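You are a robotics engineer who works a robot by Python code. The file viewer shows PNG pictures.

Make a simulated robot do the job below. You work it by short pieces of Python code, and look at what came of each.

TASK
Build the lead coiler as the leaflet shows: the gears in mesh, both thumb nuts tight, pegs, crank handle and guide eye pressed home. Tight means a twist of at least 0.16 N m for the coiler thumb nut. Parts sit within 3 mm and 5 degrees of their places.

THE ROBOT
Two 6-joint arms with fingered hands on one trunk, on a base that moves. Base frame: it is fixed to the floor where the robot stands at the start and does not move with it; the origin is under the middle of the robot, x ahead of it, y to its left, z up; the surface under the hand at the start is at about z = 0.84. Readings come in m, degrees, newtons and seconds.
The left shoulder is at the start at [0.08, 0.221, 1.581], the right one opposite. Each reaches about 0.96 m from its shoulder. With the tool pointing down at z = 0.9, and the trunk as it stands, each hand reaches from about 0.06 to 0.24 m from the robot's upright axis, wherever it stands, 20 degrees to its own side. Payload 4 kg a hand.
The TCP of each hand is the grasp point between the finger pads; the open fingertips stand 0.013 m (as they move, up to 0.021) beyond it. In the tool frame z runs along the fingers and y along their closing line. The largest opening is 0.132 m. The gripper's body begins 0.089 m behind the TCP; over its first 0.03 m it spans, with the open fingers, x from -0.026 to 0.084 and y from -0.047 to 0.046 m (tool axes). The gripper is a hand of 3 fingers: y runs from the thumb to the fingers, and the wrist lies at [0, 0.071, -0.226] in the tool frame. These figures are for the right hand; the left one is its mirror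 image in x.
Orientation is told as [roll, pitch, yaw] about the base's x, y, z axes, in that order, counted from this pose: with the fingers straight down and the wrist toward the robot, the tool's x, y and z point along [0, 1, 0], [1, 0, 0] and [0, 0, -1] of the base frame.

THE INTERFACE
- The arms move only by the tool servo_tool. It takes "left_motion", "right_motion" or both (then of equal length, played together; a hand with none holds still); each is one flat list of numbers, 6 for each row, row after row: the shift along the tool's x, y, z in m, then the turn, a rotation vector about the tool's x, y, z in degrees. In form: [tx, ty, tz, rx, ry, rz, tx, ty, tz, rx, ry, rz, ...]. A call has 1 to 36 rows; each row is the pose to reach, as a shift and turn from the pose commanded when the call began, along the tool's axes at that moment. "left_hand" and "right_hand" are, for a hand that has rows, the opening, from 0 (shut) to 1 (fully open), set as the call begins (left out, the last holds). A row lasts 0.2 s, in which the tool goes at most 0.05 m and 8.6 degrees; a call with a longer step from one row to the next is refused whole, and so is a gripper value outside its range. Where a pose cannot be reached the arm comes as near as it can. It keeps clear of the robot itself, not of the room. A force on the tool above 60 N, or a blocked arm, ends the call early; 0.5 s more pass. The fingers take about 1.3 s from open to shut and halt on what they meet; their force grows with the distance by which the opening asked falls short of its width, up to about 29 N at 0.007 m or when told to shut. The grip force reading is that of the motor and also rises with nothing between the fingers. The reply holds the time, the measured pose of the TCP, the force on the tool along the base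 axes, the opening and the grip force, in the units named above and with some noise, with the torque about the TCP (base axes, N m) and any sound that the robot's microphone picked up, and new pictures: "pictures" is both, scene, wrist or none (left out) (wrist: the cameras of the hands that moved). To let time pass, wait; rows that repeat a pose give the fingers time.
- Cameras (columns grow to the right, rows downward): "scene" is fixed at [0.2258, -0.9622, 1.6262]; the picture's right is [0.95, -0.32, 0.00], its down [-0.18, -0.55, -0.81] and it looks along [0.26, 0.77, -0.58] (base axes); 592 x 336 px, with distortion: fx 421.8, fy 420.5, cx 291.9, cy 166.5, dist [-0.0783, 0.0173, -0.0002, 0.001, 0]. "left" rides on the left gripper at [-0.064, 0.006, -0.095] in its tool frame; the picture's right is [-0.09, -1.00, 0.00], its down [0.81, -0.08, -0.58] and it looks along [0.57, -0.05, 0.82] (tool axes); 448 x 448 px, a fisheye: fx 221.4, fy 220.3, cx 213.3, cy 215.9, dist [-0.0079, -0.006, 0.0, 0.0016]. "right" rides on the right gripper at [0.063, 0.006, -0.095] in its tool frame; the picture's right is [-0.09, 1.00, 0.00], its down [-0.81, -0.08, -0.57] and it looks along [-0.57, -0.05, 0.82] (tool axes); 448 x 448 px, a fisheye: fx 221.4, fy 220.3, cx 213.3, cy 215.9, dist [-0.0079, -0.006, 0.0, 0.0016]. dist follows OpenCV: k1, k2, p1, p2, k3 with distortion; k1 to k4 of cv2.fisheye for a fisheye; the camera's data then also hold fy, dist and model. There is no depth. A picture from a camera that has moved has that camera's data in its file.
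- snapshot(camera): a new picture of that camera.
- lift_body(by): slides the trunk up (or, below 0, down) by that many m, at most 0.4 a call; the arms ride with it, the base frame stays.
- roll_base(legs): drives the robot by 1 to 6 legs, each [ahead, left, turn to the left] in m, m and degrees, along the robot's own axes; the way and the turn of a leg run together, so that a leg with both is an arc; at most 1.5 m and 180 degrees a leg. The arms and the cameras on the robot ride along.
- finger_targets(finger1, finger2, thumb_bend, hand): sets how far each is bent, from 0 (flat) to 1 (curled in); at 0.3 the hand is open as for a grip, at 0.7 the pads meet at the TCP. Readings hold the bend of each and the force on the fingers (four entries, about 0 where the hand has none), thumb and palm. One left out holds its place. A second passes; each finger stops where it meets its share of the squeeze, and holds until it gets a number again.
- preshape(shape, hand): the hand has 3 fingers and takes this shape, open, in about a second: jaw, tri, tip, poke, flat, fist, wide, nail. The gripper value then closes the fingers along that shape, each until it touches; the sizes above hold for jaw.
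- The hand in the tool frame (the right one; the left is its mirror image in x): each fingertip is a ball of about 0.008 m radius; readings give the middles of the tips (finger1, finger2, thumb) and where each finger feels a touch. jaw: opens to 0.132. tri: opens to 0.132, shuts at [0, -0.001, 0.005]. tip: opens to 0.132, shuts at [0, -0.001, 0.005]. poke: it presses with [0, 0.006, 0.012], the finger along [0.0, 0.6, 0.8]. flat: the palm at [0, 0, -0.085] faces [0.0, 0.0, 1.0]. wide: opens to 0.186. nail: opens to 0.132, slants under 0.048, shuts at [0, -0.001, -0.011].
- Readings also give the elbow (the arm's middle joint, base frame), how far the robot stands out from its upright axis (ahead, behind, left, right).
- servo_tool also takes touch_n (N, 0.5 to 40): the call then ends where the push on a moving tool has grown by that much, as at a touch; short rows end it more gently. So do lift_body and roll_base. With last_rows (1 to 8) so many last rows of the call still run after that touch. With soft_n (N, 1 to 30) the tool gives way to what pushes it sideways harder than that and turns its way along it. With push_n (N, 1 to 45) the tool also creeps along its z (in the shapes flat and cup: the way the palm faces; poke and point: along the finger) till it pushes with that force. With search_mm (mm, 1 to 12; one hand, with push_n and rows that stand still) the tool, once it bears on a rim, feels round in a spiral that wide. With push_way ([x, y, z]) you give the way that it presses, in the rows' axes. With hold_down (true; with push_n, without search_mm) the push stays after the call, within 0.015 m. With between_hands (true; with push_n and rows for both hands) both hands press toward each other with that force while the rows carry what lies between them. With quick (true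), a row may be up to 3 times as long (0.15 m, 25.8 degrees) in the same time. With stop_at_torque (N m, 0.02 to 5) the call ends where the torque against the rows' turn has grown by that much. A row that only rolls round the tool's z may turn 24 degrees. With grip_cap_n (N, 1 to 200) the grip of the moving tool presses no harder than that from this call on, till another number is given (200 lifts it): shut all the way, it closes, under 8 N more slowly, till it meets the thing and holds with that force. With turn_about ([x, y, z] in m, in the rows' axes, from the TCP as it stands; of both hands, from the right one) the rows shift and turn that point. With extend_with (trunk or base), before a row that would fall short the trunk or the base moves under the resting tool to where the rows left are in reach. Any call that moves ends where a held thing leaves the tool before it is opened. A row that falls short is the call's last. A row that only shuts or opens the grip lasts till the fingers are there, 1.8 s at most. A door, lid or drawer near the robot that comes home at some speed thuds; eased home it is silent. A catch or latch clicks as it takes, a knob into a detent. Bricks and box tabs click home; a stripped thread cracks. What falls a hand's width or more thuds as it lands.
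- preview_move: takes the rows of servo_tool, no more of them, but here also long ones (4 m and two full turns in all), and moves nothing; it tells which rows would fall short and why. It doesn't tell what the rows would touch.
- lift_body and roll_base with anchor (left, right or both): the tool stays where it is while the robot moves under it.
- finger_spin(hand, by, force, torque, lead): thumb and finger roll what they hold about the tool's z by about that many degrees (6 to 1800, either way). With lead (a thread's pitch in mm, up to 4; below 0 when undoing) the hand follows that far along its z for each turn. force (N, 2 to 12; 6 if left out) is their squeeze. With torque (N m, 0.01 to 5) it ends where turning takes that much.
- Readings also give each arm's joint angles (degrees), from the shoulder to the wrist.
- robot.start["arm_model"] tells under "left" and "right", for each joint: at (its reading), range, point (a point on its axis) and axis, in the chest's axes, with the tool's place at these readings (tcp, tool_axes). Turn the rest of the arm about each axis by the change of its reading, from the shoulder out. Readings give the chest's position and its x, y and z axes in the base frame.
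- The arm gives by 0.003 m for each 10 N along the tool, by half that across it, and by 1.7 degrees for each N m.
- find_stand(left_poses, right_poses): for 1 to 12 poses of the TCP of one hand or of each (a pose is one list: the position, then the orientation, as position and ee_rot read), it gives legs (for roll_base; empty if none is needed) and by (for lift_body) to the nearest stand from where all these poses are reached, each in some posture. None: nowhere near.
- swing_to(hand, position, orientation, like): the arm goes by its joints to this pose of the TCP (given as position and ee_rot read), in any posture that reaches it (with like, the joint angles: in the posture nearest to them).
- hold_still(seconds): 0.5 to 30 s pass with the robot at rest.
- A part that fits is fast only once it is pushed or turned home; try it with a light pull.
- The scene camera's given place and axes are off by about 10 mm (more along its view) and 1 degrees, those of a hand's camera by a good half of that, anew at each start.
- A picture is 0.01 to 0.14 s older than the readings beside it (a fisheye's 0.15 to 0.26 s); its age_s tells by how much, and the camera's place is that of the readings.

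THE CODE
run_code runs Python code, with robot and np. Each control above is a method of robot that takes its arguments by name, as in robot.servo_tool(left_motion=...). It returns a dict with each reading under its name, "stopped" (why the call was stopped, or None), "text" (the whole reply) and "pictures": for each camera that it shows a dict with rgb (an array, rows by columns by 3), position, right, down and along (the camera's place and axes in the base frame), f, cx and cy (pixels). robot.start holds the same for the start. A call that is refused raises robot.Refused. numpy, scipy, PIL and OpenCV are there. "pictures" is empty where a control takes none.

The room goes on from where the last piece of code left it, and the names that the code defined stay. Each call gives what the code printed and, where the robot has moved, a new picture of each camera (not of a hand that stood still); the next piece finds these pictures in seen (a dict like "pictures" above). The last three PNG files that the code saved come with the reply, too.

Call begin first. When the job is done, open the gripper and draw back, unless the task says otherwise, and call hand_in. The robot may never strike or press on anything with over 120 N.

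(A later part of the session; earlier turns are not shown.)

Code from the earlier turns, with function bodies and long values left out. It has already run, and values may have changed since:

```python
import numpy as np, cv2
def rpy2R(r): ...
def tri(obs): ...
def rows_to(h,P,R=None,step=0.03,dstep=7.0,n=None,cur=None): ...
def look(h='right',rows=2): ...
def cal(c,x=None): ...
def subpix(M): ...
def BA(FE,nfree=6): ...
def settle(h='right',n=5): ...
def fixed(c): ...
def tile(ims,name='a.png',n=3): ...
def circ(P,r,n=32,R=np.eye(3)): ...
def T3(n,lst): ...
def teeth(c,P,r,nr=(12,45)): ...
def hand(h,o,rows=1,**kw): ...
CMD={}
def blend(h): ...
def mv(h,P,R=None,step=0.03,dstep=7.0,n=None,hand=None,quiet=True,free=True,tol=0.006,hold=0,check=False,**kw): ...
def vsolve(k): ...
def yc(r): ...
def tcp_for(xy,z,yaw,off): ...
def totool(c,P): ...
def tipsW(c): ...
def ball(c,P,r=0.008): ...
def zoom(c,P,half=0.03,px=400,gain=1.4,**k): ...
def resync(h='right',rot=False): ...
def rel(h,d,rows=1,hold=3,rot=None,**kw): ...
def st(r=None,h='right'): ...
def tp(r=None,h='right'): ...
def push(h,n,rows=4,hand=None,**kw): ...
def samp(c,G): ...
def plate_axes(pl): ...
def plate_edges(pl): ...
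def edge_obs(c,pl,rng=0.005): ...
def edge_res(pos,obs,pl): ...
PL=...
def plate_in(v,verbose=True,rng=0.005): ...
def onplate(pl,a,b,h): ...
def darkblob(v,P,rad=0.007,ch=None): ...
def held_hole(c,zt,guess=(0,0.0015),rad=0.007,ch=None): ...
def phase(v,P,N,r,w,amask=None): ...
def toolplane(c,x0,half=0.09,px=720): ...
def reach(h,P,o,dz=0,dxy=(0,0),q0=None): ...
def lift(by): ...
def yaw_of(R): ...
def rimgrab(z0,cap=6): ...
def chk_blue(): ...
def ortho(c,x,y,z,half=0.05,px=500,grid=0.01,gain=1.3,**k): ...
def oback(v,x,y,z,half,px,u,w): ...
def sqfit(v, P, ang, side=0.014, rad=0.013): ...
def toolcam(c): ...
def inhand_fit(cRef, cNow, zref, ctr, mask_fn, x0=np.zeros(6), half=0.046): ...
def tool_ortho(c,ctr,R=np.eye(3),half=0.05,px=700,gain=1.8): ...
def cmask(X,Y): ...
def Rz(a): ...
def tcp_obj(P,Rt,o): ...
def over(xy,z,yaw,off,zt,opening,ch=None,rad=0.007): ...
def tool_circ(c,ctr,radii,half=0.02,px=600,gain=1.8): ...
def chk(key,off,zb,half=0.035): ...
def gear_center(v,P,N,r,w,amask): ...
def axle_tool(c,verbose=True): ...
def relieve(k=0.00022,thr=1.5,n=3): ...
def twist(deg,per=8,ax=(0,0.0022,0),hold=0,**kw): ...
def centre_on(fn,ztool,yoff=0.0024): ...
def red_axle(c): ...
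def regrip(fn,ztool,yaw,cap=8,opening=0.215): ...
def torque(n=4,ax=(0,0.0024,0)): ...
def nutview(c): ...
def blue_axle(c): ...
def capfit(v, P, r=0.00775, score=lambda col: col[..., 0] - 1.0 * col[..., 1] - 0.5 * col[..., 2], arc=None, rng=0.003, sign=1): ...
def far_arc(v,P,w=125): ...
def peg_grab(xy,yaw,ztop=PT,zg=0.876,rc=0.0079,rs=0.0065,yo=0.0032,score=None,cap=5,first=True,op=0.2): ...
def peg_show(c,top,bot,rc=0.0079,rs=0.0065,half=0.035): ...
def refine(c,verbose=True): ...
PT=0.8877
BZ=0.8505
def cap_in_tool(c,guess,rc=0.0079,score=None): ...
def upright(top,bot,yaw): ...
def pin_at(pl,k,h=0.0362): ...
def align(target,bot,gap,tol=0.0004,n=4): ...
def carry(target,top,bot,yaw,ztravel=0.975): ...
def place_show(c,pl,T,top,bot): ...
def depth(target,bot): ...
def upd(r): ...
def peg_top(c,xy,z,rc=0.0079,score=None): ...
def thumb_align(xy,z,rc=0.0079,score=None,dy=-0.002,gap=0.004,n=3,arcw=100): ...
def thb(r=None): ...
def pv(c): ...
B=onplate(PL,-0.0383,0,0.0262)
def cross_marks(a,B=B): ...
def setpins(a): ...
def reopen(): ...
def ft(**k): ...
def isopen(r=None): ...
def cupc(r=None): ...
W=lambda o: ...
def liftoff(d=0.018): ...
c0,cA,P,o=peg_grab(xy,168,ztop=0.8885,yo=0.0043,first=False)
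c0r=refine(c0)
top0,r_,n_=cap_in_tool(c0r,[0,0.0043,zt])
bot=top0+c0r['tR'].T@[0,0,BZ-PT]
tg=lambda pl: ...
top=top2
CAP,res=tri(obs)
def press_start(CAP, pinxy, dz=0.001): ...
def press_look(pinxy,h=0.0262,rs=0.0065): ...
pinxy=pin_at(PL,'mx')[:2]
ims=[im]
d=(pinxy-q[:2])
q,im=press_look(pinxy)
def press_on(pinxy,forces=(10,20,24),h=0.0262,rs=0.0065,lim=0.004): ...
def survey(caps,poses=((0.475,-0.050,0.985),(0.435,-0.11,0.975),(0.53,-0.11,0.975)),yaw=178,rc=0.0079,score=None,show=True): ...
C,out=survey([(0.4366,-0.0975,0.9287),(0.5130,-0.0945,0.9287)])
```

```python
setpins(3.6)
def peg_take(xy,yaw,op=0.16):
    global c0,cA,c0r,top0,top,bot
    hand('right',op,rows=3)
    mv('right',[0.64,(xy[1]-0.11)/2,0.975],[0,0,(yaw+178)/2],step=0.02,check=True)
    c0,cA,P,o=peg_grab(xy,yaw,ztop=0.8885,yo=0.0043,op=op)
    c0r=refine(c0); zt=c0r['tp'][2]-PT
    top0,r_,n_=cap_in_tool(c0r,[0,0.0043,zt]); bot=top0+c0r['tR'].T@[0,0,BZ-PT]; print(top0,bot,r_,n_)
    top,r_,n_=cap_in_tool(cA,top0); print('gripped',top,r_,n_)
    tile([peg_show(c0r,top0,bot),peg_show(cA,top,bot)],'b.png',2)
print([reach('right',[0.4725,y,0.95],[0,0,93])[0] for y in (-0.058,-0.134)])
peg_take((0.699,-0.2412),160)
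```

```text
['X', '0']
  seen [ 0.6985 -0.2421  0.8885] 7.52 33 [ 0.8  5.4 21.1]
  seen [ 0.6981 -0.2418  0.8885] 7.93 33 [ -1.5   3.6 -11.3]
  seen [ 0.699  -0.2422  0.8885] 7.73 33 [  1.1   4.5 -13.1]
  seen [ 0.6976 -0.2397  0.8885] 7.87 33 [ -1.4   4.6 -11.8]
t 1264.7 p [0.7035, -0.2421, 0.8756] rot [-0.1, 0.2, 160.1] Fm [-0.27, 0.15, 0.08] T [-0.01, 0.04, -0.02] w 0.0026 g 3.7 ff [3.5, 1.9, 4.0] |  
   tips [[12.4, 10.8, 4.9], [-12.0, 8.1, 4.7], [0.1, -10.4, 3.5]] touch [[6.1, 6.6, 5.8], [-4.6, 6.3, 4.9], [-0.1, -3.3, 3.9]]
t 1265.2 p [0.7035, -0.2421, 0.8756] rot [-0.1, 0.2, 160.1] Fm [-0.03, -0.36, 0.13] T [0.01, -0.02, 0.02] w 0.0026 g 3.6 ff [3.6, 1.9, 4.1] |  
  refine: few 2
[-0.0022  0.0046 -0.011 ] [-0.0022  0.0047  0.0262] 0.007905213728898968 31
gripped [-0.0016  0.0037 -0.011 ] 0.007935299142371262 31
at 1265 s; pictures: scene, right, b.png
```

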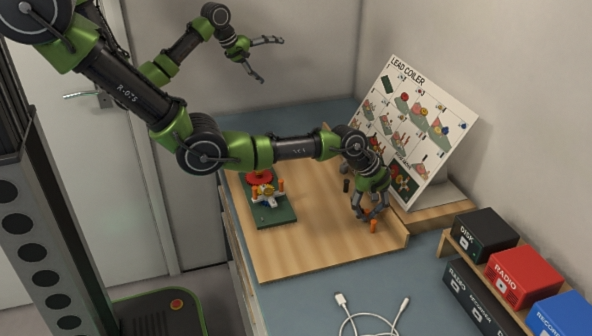

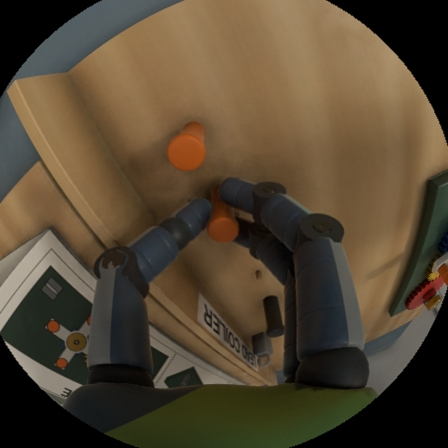

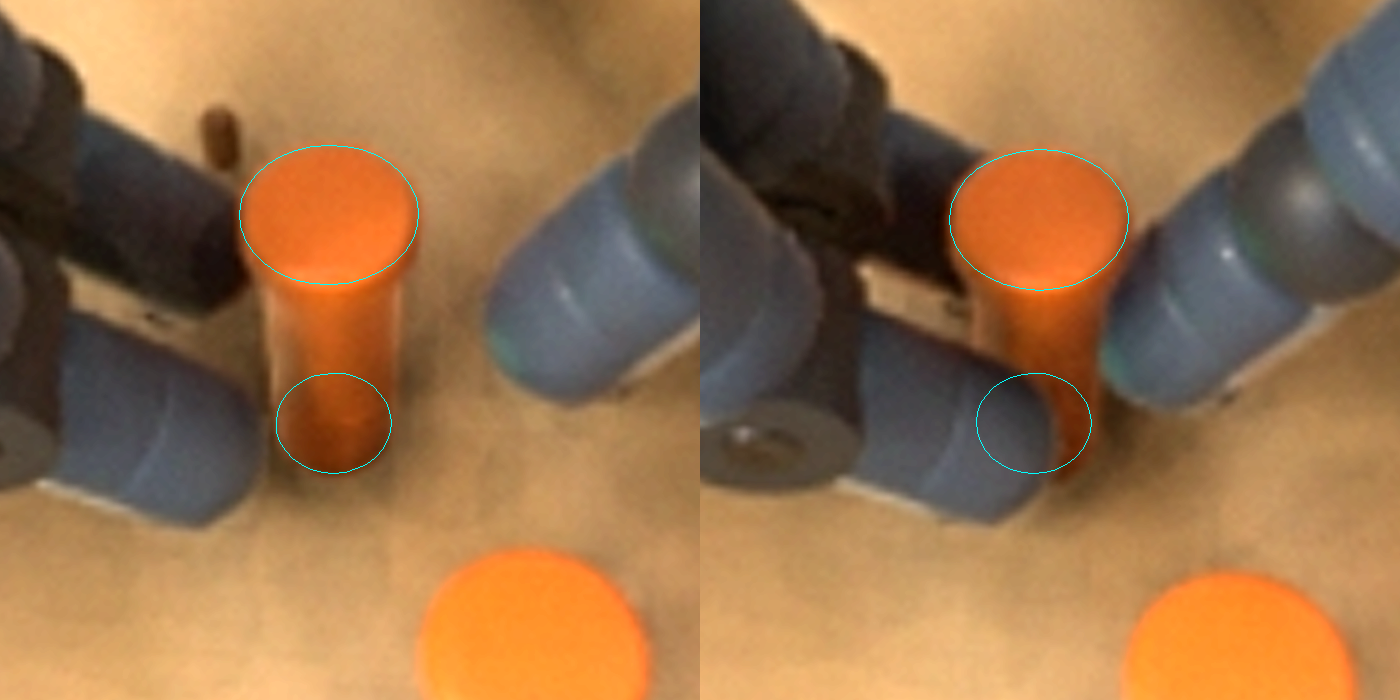

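```python
zt=-0.0121
top0,r_,n_=cap_in_tool(c0,[0,0.0043,zt]); bot=top0+c0['tR'].T@[0,0,BZ-PT]; print(top0,bot,r_,n_)
top,r_,n_=cap_in_tool(cA,top0); print('gripped',top,r_,n_)
def foot(c,bot,rs=0.0065,gain=3.5):
    v=cal(c); W=lambda o:c['tp']+c['tR']@np.asarray(o)
    return zoom(v,W([0,0.004,0.025]),0.015,600,gain=gain,marks=[circ(W(bot),rs)])
r=rel('right',[0,0,0.014],rows=4,hold=1); st(); tp()
c=look(); top,r_,n_=cap_in_tool(c,top); print('lifted',np.round(top*1000,1),r_,n_)
tile([foot(c0,bot),foot(cA,bot),foot(c,bot)],'b.png',3)
```

```text
[-0.0013  0.0046 -0.0121] [-0.0013  0.0048  0.0251] 0.007809279842142154 31
gripped [-0.0007  0.0038 -0.0121] 0.007849758815606138 31
t 1266.5 p [0.7031, -0.2431, 0.891] rot [-0.1, 0.2, 160.2] Fm [-0.6, 0.8, 0.1] T [-0.01, -0.01, 0.01] w 0.0026 g 4.9 ff [4.3, 2.0, 4.9] |  
   tips [[12.4, 10.8, 4.9], [-12.0, 8.1, 4.7], [0.1, -10.4, 3.5]] touch [[6.2, 6.8, 4.6], [-4.9, 5.5, 5.3], [-0.2, -3.1, 3.9]]
lifted [ -0.8   3.8 -12.1] 0.00786669911702201 31
at 1267 s; pictures: scene, right, b.png
```

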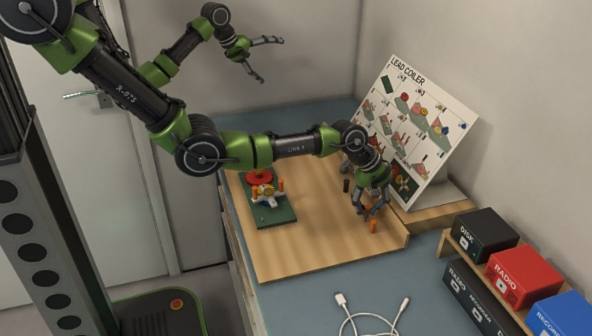

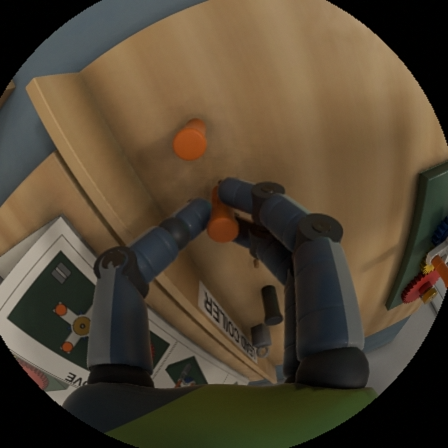

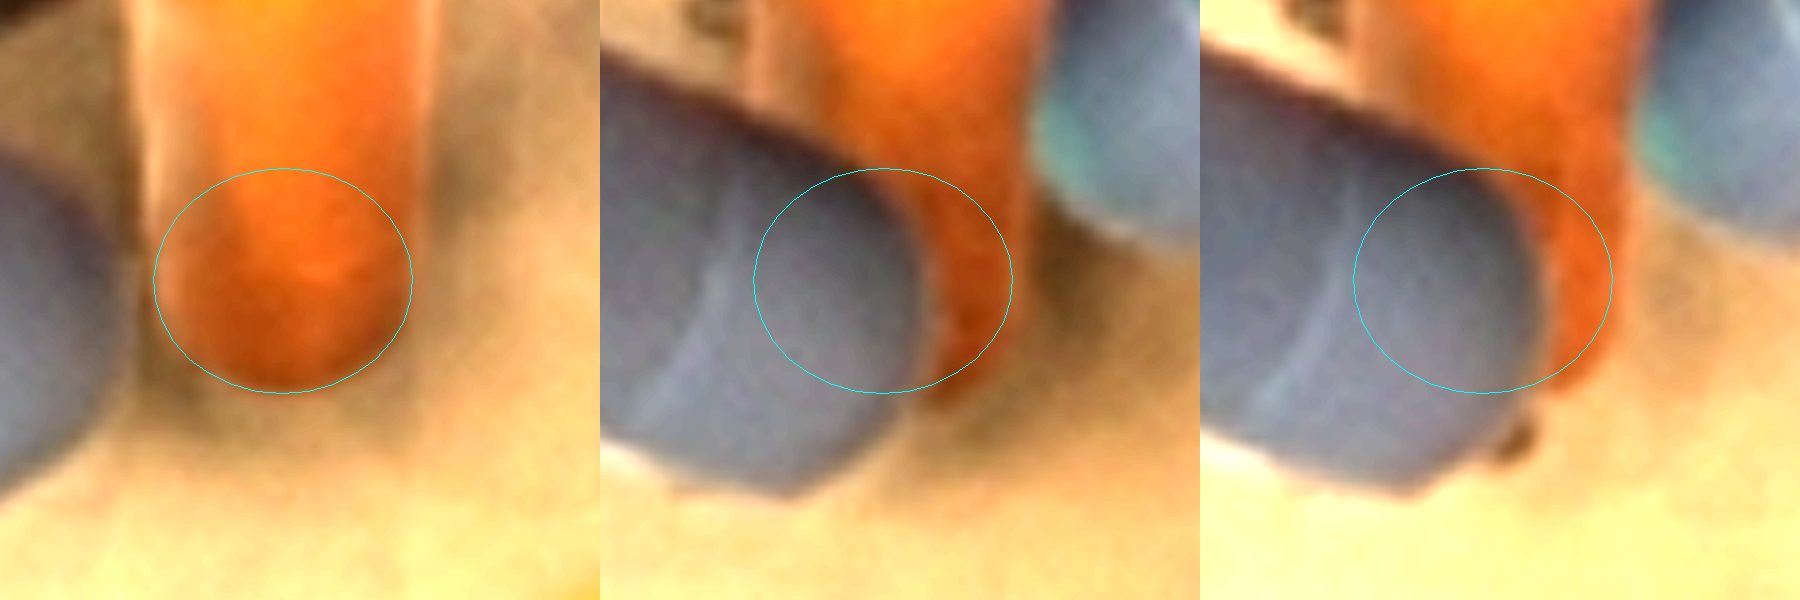

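```python
bot=np.array([-0.0001,0.0043,0.0251])
tg=lambda pl: pin_at(pl,'py')
carry(tg,top,bot,178)
c,v,pl,T,e=align(tg,bot,0.003)
top2,r_,n_=cap_in_tool(c,top); print('now',np.round(top2*1000,1),r_,n_); st(); tp()
tile(place_show(c,pl,T,top,bot),'b.png',2)
```

```text
plate d [ 0.12  0.85 -0.04  1.16] n [8, 24, 25, 30] med 0.06
  err mm [-0.34  0.55 -7.01]
  plate d [-1.3   0.85 -0.09  0.41] n [8, 14, 25, 31] med 0.07
  err mm [-0.59 -0.42 -3.46]
  plate d [-1.25  0.89 -0.1   0.41] n [8, 14, 25, 31] med 0.09
  err mm [-0.55 -0.37 -3.46]
  plate d [-1.17  0.62 -0.12  0.8 ] n [8, 16, 25, 32] med 0.08
  err mm [ 0.96  0.59 -2.88]
now [ -1.9   2.4 -12.1] 0.008823207545537623 20
t 1279.0 p [0.4759, -0.0571, 0.9304] rot [-1.0, 0.9, 177.7] Fm [0.3, 0.0, 0.6] T [-0.01, -0.05, -0.03] w 0.0026 g 4.6 ff [3.9, 2.4, 4.2] |  
   tips [[12.4, 10.8, 4.9], [-12.0, 8.1, 4.7], [0.1, -10.4, 3.5]] touch [[6.1, 7.2, 5.3], [-5.0, 6.0, 4.5], [-0.6, -3.0, 4.0]]
at 1279 s; pictures: scene, right, b.png
```

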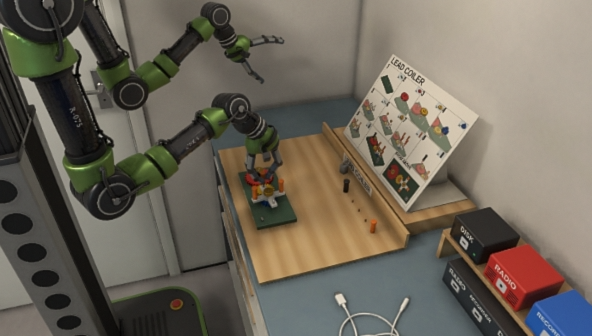

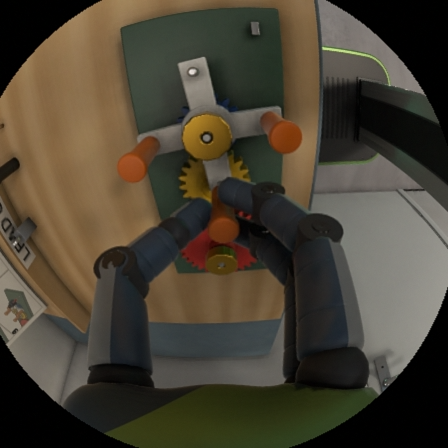

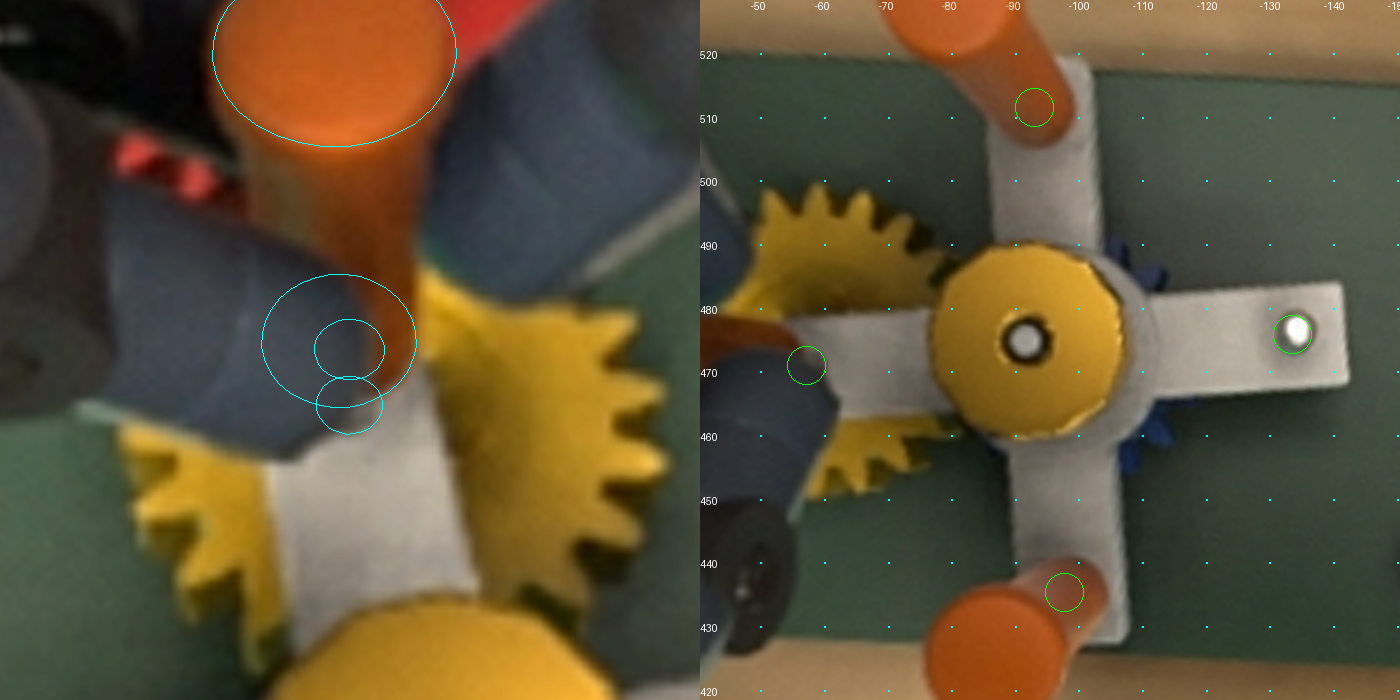

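```python
def insert(tg,bot,top,N=4):
    c,pl,T,e=depth(tg,bot)
    r=mv('right',CMD['right']['p']+[e[0]*0.7,e[1]*0.7,e[2]-0.008],step=0.001,touch_n=2.5); st(r)
    c,pl,T,e=depth(tg,bot)
    if np.hypot(*e[:2])>0.0007: rel('right',[e[0]*0.75,e[1]*0.75,0],hold=1); st()
    r=push('right',N,rows=6); st(r); tp(r)
    c,pl,T,e=depth(tg,bot); st()
    return c,pl,T,e
c,pl,T,e=insert(tg,bot,top)
tile(place_show(c,pl,T,top,bot),'b.png',2)
```

```text
err mm / depth [ 0.13  0.01 -3.16]
t 1281.6 p [0.4769, -0.0584, 0.9269] rot [-1.0, 0.9, 177.7] Fm [0.1, 0.7, 0.5] T [0.01, 0.0, 0.01] w 0.0029 g 5.7 ff [4.1, 2.6, 4.9] | stopped in row 8 (right hand): the force on the tool changed by as much as was asked; the commanded pose now l 
  err mm / depth [-0.46 -0.25  0.91]
t 1283.5 p [0.4777, -0.0579, 0.9251] rot [-1.1, 1.0, 177.8] Fm [0.05, 0.37, 3.02] T [-0.04, 0.03, 0.01] w 0.0029 g 5.0 ff [4.1, 2.7, 5.2] |  
   tips [[11.7, 9.1, 4.7], [-12.0, 8.1, 4.7], [0.1, -10.4, 3.5]] touch [[6.4, 7.6, 5.4], [-5.9, 5.7, 4.9], [0.5, -3.3, 4.2]]
  err mm / depth [-1.14 -0.07  1.78]
t 1284.0 p [0.4778, -0.0579, 0.9251] rot [-1.1, 1.0, 177.8] Fm [0.63, -0.01, 3.69] T [0.0, 0.03, -0.01] w 0.0029 g 4.9 ff [4.2, 2.8, 5.3] |
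at 1284 s; pictures: scene, right, b.png
```

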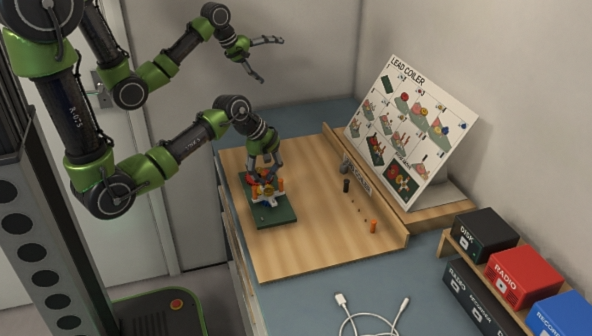

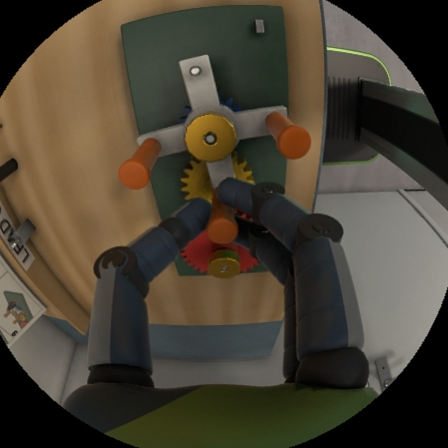

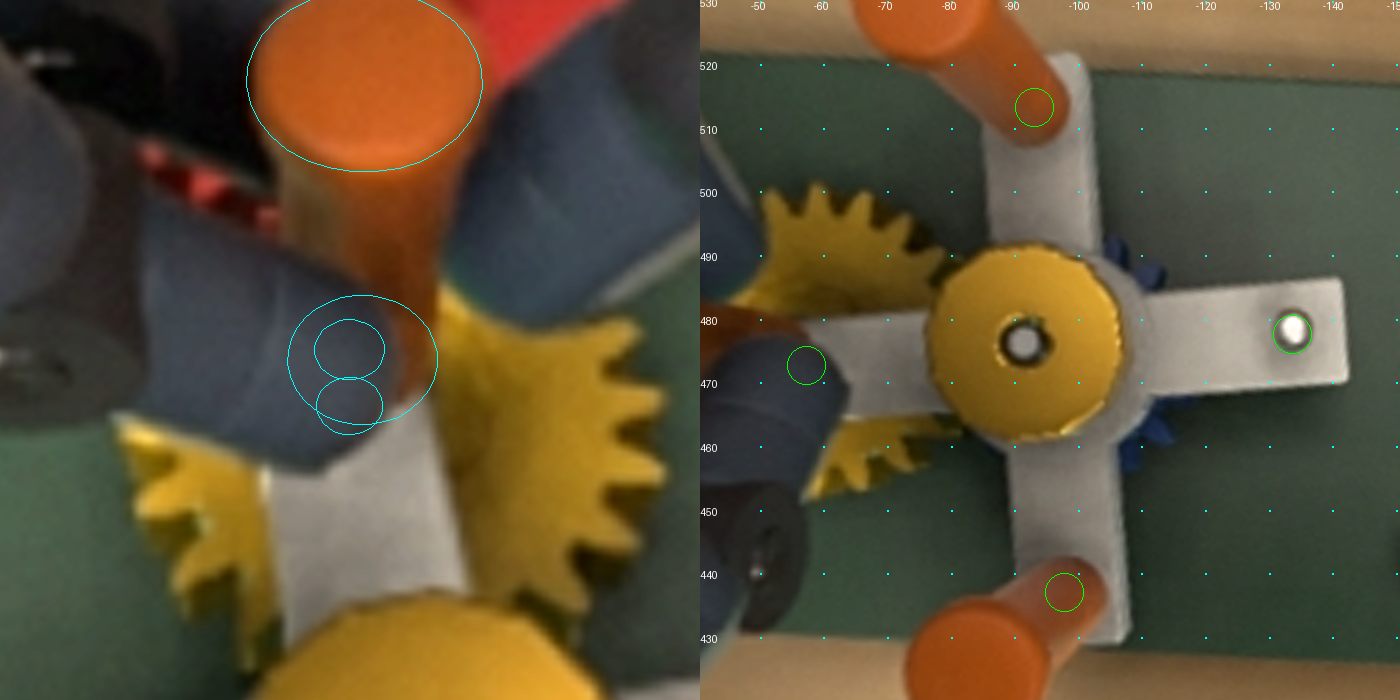

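```python
ims=[]
for d in ([-0.0012,-0.0005,0],[0,-0.001,0]):
    rel('right',d,hold=1); r=push('right',5,rows=5); st(r)
    c,pl,T,e=depth(tg,bot); ims.append(foot(c,bot,gain=2.5))
    if e[2]>0.0035: break
tp()
tile(ims+[place_show(c,pl,T,top,bot)[0].resize((600,600))],'b.png',3)
```

```text
t 1286.0 p [0.4769, -0.0585, 0.9258] rot [-1.1, 1.0, 177.8] Fm [0.56, 0.25, 4.81] T [0.01, 0.02, 0.03] w 0.003 g 4.8 ff [4.1, 2.9, 5.5] |  
  err mm / depth [-0.87  0.06  2.03]
t 1288.4 p [0.4745, -0.0586, 0.9219] rot [-1.0, 1.0, 177.6] Fm [0.43, 0.53, 2.61] T [-0.01, 0.0, 0.0] w 0.0018 g 5.1 ff [3.9, 3.3, 5.1] |  
  err mm / depth [-0.32  1.18  4.88]
   tips [[12.6, 9.8, 6.6], [-12.0, 8.1, 4.7], [-0.3, -9.5, 4.0]] touch [[5.7, 6.9, 4.9], [-5.5, 6.2, 5.0], [-0.2, -2.3, 4.1]]
at 1289 s; pictures: scene, right, b.png
```

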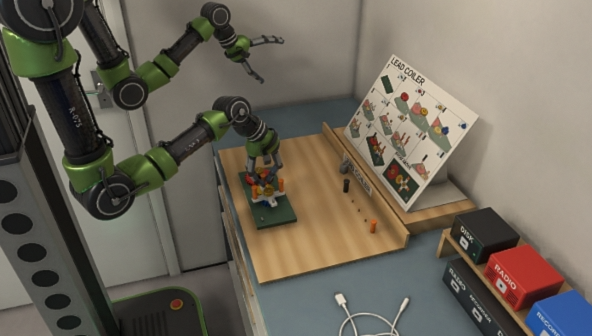

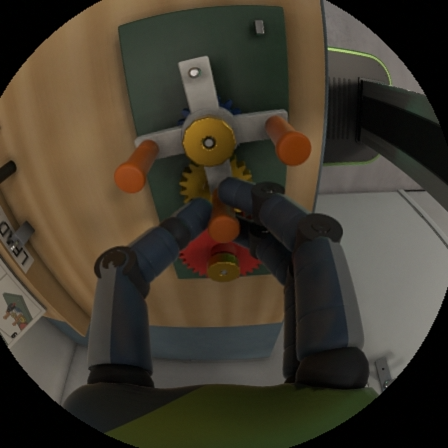

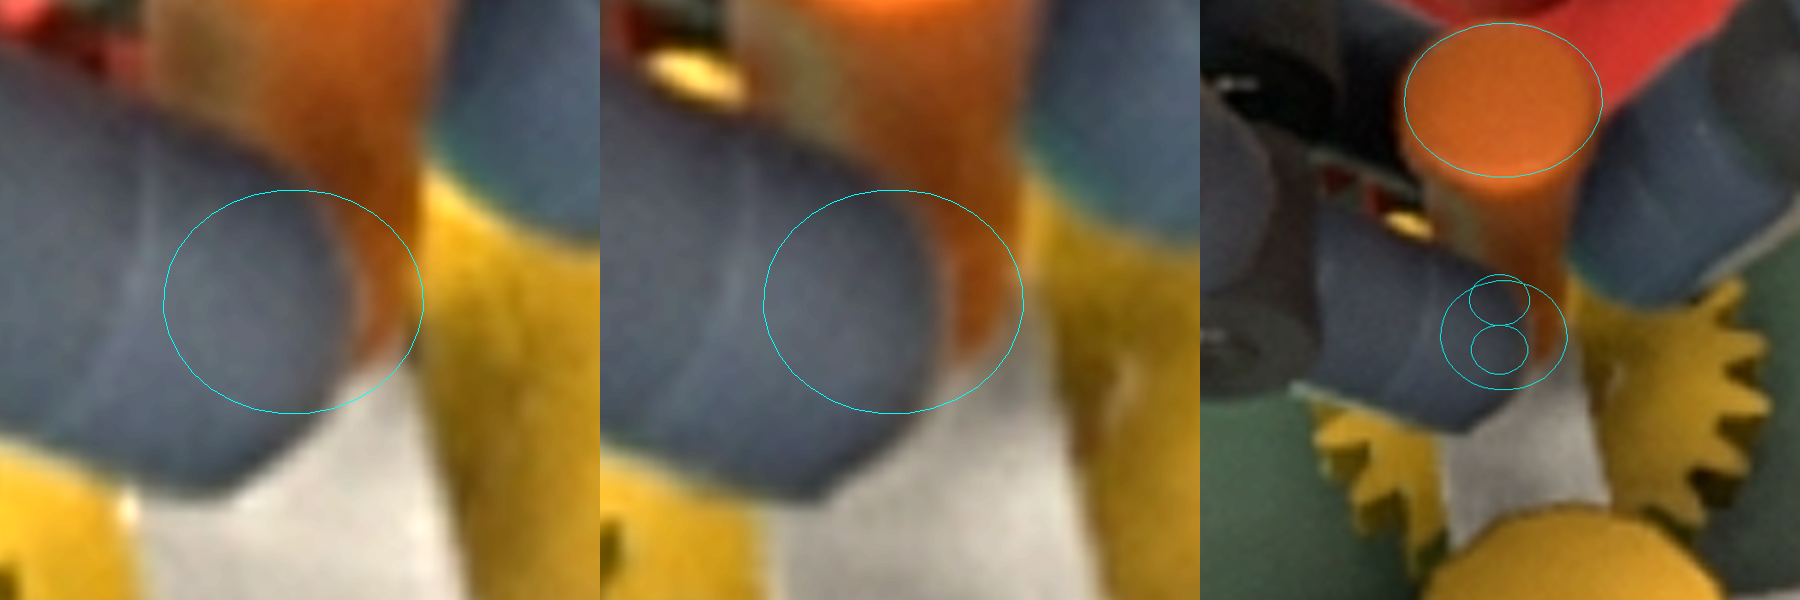

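```python
def release_up():
    r=push('right',4,rows=3); st(r)
    r=hand('right',0.1,rows=4); st(r); tp(r)
    c1=look()
    resync('right'); rel('right',[0,0,0.005],rows=2,hold=1)
    r=hand('right',0.22,rows=3); st(r); tp(r)
    p=CMD['right']['p']; mv('right',[p[0],p[1],0.965],step=0.008)
release_up()
C,out=survey([(*pin_at(PL,'py')[:2],0.935)],poses=((0.473,-0.02,0.978),(0.473,-0.058,0.965)))
CAP=out[0]
tile([zoom(cal(c),[0.473,-0.058,0.915],0.04,600,gain=1.8) for c in C]+[ortho(pv(C[0]),*B,0.055,600,circles=cross_marks(3.6))],'b.png',3)
for yw in (93,100,110,120):
    rows=rows_to('right',np.array([0.473,-0.058,0.95]),rpy2R([0,0,yw]),0.03,7,None,cur=(CMD['right']['p'],CMD['right']['R']))
    print(yw,robot.preview_move(right_motion=rows)['text'][:200])
```

```text
t 1289.7 p [0.4745, -0.0587, 0.9215] rot [-1.1, 0.9, 177.7] Fm [0.04, 0.64, 3.95] T [0.0, 0.01, 0.0] w 0.0018 g 4.4 ff [3.9, 3.4, 5.2] |  
t 1291.5 p [0.4742, -0.0589, 0.9219] rot [-1.1, 0.8, 177.7] Fm [0.38, 0.35, 0.44] T [-0.01, 0.02, -0.02] w 0.0128 g 0.0 ff [0.1, 0.0, 0.1] |  
   tips [[11.3, 15.3, 5.0], [-11.6, 14.7, 4.3], [0.2, -16.3, 5.0]] touch []
t 1294.0 p [0.4754, -0.0583, 0.9255] rot [-1.1, 0.8, 177.7] Fm [0.02, -0.35, -0.28] T [-0.04, -0.02, 0.0] w 0.0277 g 0.1 ff [0.0, 0.0, 0.1] |  
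   tips [[12.1, 22.4, 5.7], [-12.2, 21.4, 4.8], [-0.1, -24.1, 4.8]] touch []
few 1
93 right hand would fall short: row 13 (row 13: joint 5 at its end (1 is at the shoulder); short by 0.001 m and 8.0 degrees; the last pose is in reach with the trunk moved by 0.05 m; with extend_with the
100 every row is in reach
right fingertips at the last pose, as now bent (base frame): [[0.458, -0.039, 0.945], [0.481, -0.034, 0.945], [0.477, -0.082, 0.945]]
110 every row is in reach
right fingertips at the last pose, as now bent (base frame): [[0.454, -0.042, 0.945], [0.477, -0.033, 0.945], [0.481, -0.081, 0.945]]
120 every row is in reach
right fingertips at the last pose, as now bent (base frame): [[0.452, -0.045, 0.945], [0.473, -0.033, 0.945], [0.485, -0.079, 0.945]]
at 1299 s; pictures: scene, right, b.png
```

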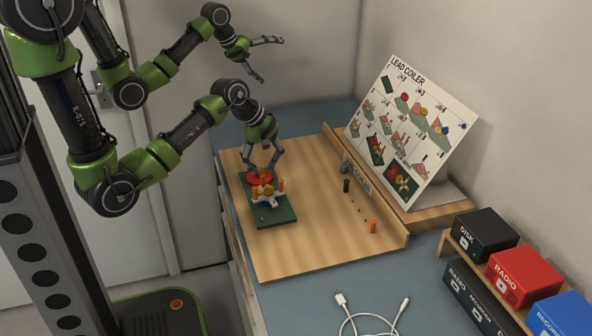

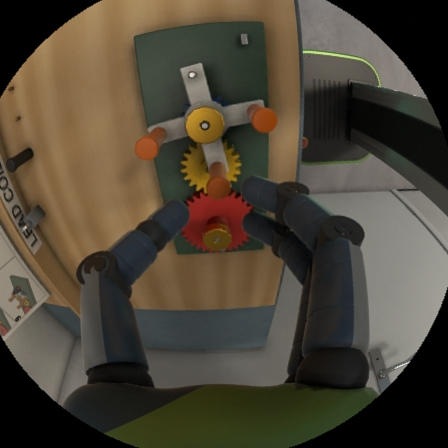

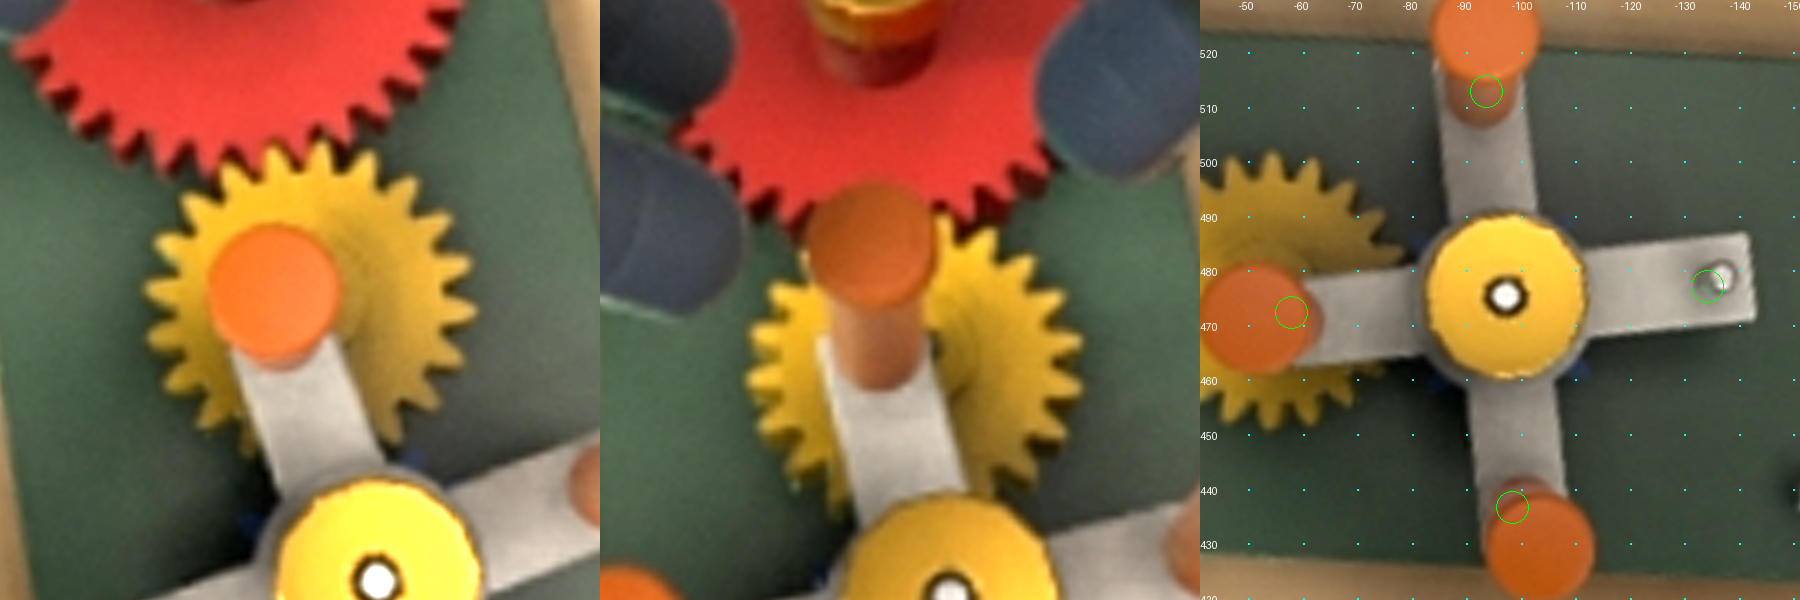

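```python
setpins(5.2); pinxy=pin_at(PL,'py')[:2]; print(pinxy)
cA0=C[0]
mv('right',[0.4715,-0.058,0.968],[0,0,110],step=0.02,check=True); c=look()
obs=[]
for cc in (cA0,c):
    ob,P,r_,n_=peg_top(cc,pinxy,0.9345); obs.append(ob); print(P,round(r_*1000,2),n_)
CAP,res=tri(obs); print(CAP,res)
tile([zoom(cal(c),[0.473,-0.058,0.915],0.04,600,gain=1.8)],'b.png',3)
```

```text
[ 0.4713 -0.0579]
[ 0.4703 -0.0597  0.9345] 7.96 32
[ 0.4715 -0.0602  0.9345] 8.05 32
[ 0.4702 -0.0604  0.937 ] [array([ 0. , -0.2]), array([0.2, 0.1])]
at 1302 s; pictures: scene, right, b.png
```

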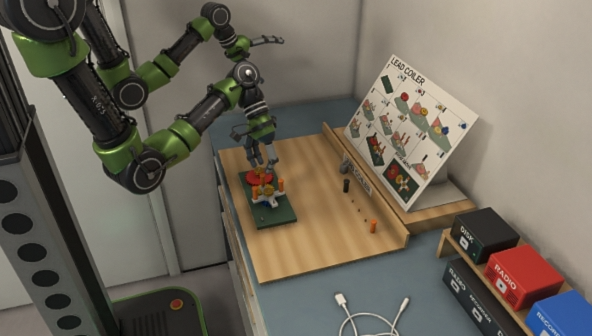

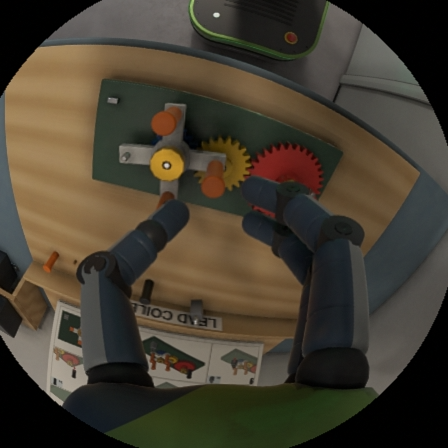

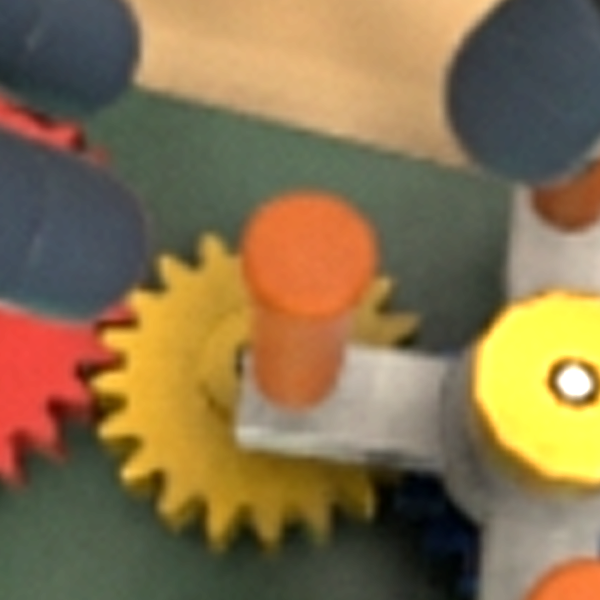

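```python
CAP=np.array([0.4706,-0.0603,0.9362])
q,im=press_start(CAP,pinxy); ims=[im]
d=(pinxy-q[:2]); rel('right',[d[0],d[1],0],rows=2,hold=1); st()
q,im=press_look(pinxy); ims.append(im)
tile(ims,'b.png',3)
```

```text
tips [[11.2, 1.1, 3.4], [-12.6, 0.1, 2.9], [-0.2, 1.1, 0.6]] touch []
  err [ -0.5  -2.  -19.3]
  err [-0.9 -1.3 -2.5]
  err [-0.6  0.7 -2.1]
t 1309.2 p [0.47, -0.06, 0.9483] rot [0.2, -0.1, 110.1] Fm [0.07, 0.08, 0.92] T [0.02, -0.01, 0.01] w 0.0001 g 28.9 ff [0.0, 0.1, 0.0] |  
   tips [[11.2, 1.1, 3.4], [-11.9, -0.8, 3.1], [-0.2, 1.1, 0.6]] touch []
  tip in plate frame [ 0.4698 -0.0605  0.9361] off pin [-1.4 -2.7] F [0.2, -0.2, 4.4]
t 1310.5 p [0.4724, -0.0572, 0.948] rot [0.3, -0.1, 110.1] Fm [0.2, -0.4, 2.0] T [-0.02, 0.03, 0.01] w 0.0001 g 29.1 ff [0.1, 0.0, 0.0] |  
  tip in plate frame [ 0.4721 -0.0579  0.9356] off pin [ 0.8 -0.1] F [-0.4, 0.2, 1.8]
at 1311 s; pictures: scene, right, b.png
```

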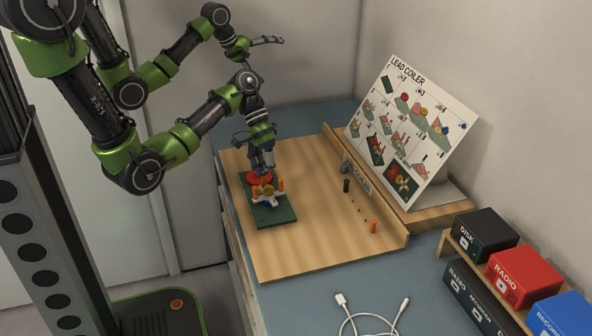

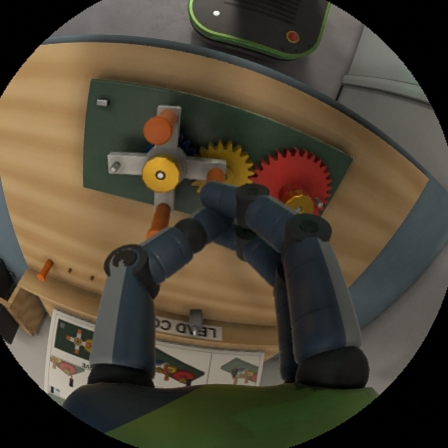

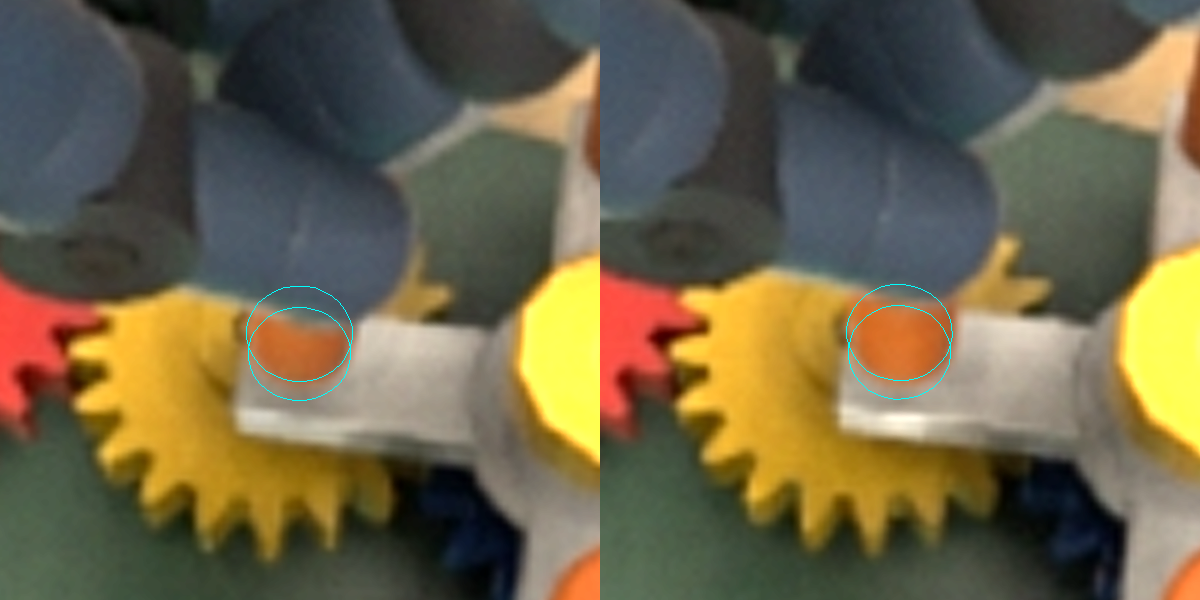

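```python
tile(press_on(pinxy),'b.png',3)
```

```text
t 1312.5 p [0.4714, -0.0566, 0.9458] rot [0.2, -0.1, 110.2] Fm [-0.42, -0.48, 6.65] T [-0.03, 0.03, -0.01] w 0.0001 g 29.3 ff [0.0, 0.0, 0.0] |  
   tips [[11.7, -0.3, 1.0], [-11.9, -0.8, 3.1], [-0.2, 1.1, 0.6]] touch []
  tip in plate frame [ 0.4717 -0.0571  0.9327] off pin [0.4 0.8] F [-1.2, 0.0, 11.1]
   EXTRA {'heard': 'snap'}
t 1314.4 p [0.4721, -0.056, 0.9404] rot [0.2, 0.0, 110.2] Fm [-1.5, 0.37, 14.25] T [-0.07, 0.14, -0.02] w 0.0001 g 28.7 ff [22.8, 0.0, 0.0] |  {'heard': 'snap'}
   tips [[12.0, 0.2, 1.0], [-11.9, -0.8, 3.1], [0.0, 2.0, -1.2]] touch [[7.2, -0.6, 5.1], None, None]
  tip in plate frame [ 0.4718 -0.0561  0.928 ] off pin [0.5 1.8] F [-2.9, 0.3, 20.4]
t 1316.3 p [0.4723, -0.0561, 0.94] rot [0.2, -0.1, 110.2] Fm [-3.19, 0.32, 23.07] T [-0.05, 0.15, 0.0] w 0.0001 g 29.1 ff [23.8, 0.0, 0.0] |  
   tips [[12.0, 0.2, 1.0], [-11.9, -0.8, 3.1], [0.0, 2.0, -1.2]] touch [[7.0, -0.7, 5.7], None, None]
  tip in plate frame [ 0.4719 -0.0562  0.9276] off pin [0.6 1.7] F [-3.0, 0.6, 24.4]
at 1317 s; pictures: scene, right, b.png
```

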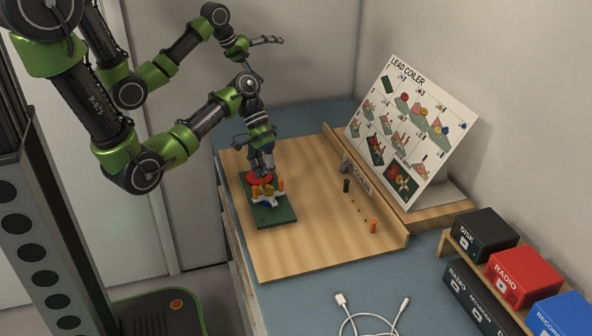

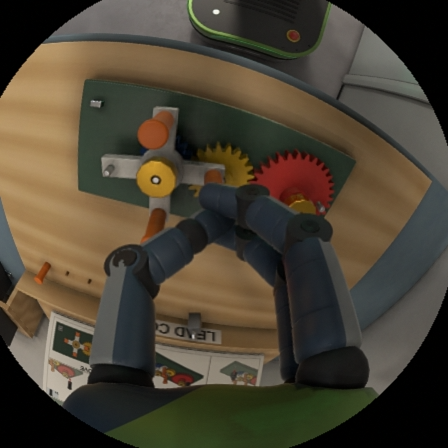

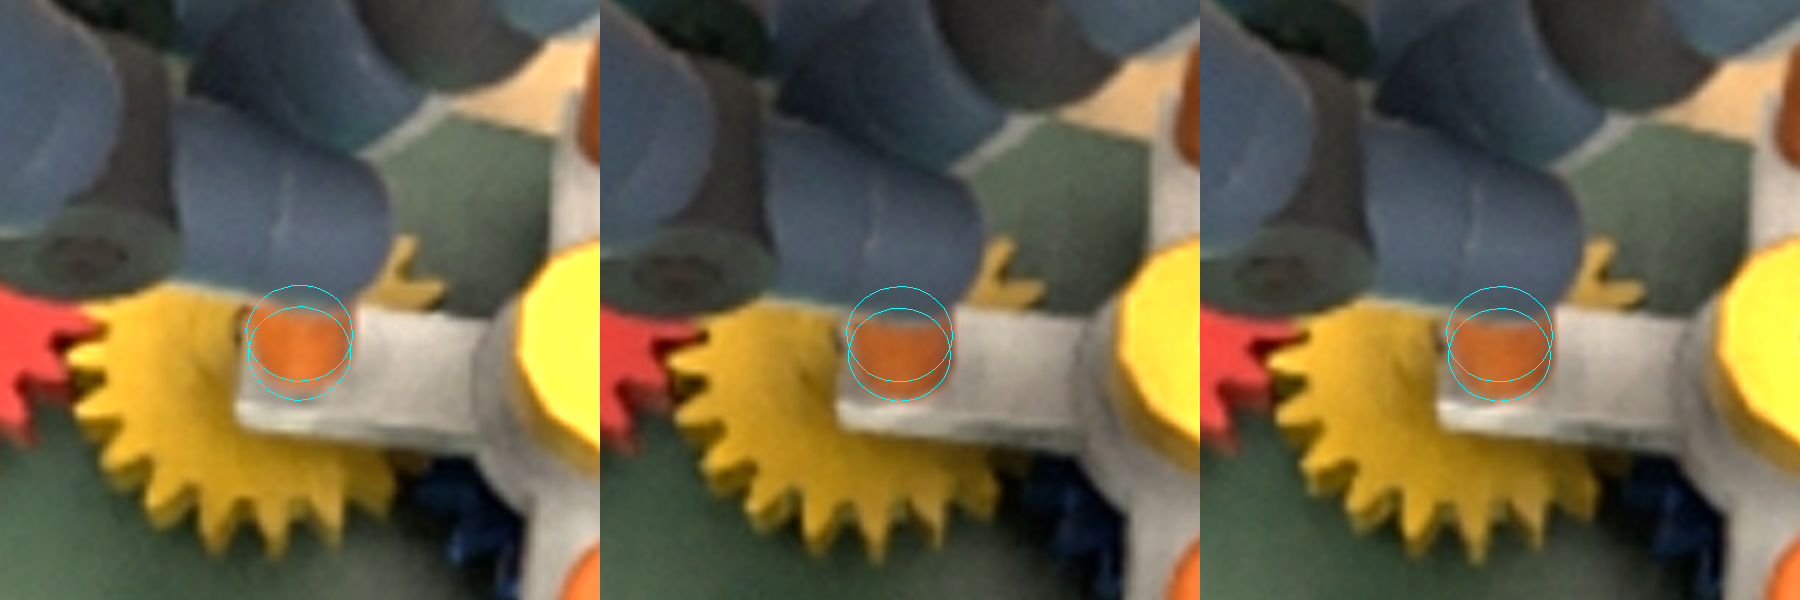

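```python
liftoff(0.026)
hand('right',0.25,rows=5); tp()
p=CMD['right']['p']; mv('right',[p[0],p[1],0.98],step=0.01)
setpins(4.0)
C,out=survey([(*pin_at(PL,k)[:2],0.929) for k in ('px','py','mx')],poses=((0.475,-0.02,0.985),(0.475,-0.075,0.98),(0.475,-0.13,0.985)))
tile([ortho(pv(c),*B,0.055,600,circles=cross_marks(4.0)) for c in C]+[ortho(pv(c),B[0],B[1],B[2]+0.01,0.055,600,circles=cross_marks(4.0)) for c in C],'b.png',3)
```

```text
t 1317.9 p [0.4725, -0.0563, 0.9549] rot [0.3, -0.1, 110.2] Fm [-0.3, -0.7, -0.3] T [-0.01, 0.03, -0.01] w 0.0001 g 29.2 ff [0.0, 0.1, 0.0] |  
   tips [[11.9, 24.1, 5.0], [-11.6, 24.1, 5.0], [0.3, -24.8, 3.9]] touch []
[ 0.5129 -0.0932  0.9283] 2 0.2
few 1
[ 0.4369 -0.0994  0.9285] 2 0.1
at 1327 s; pictures: scene, right, b.png
```

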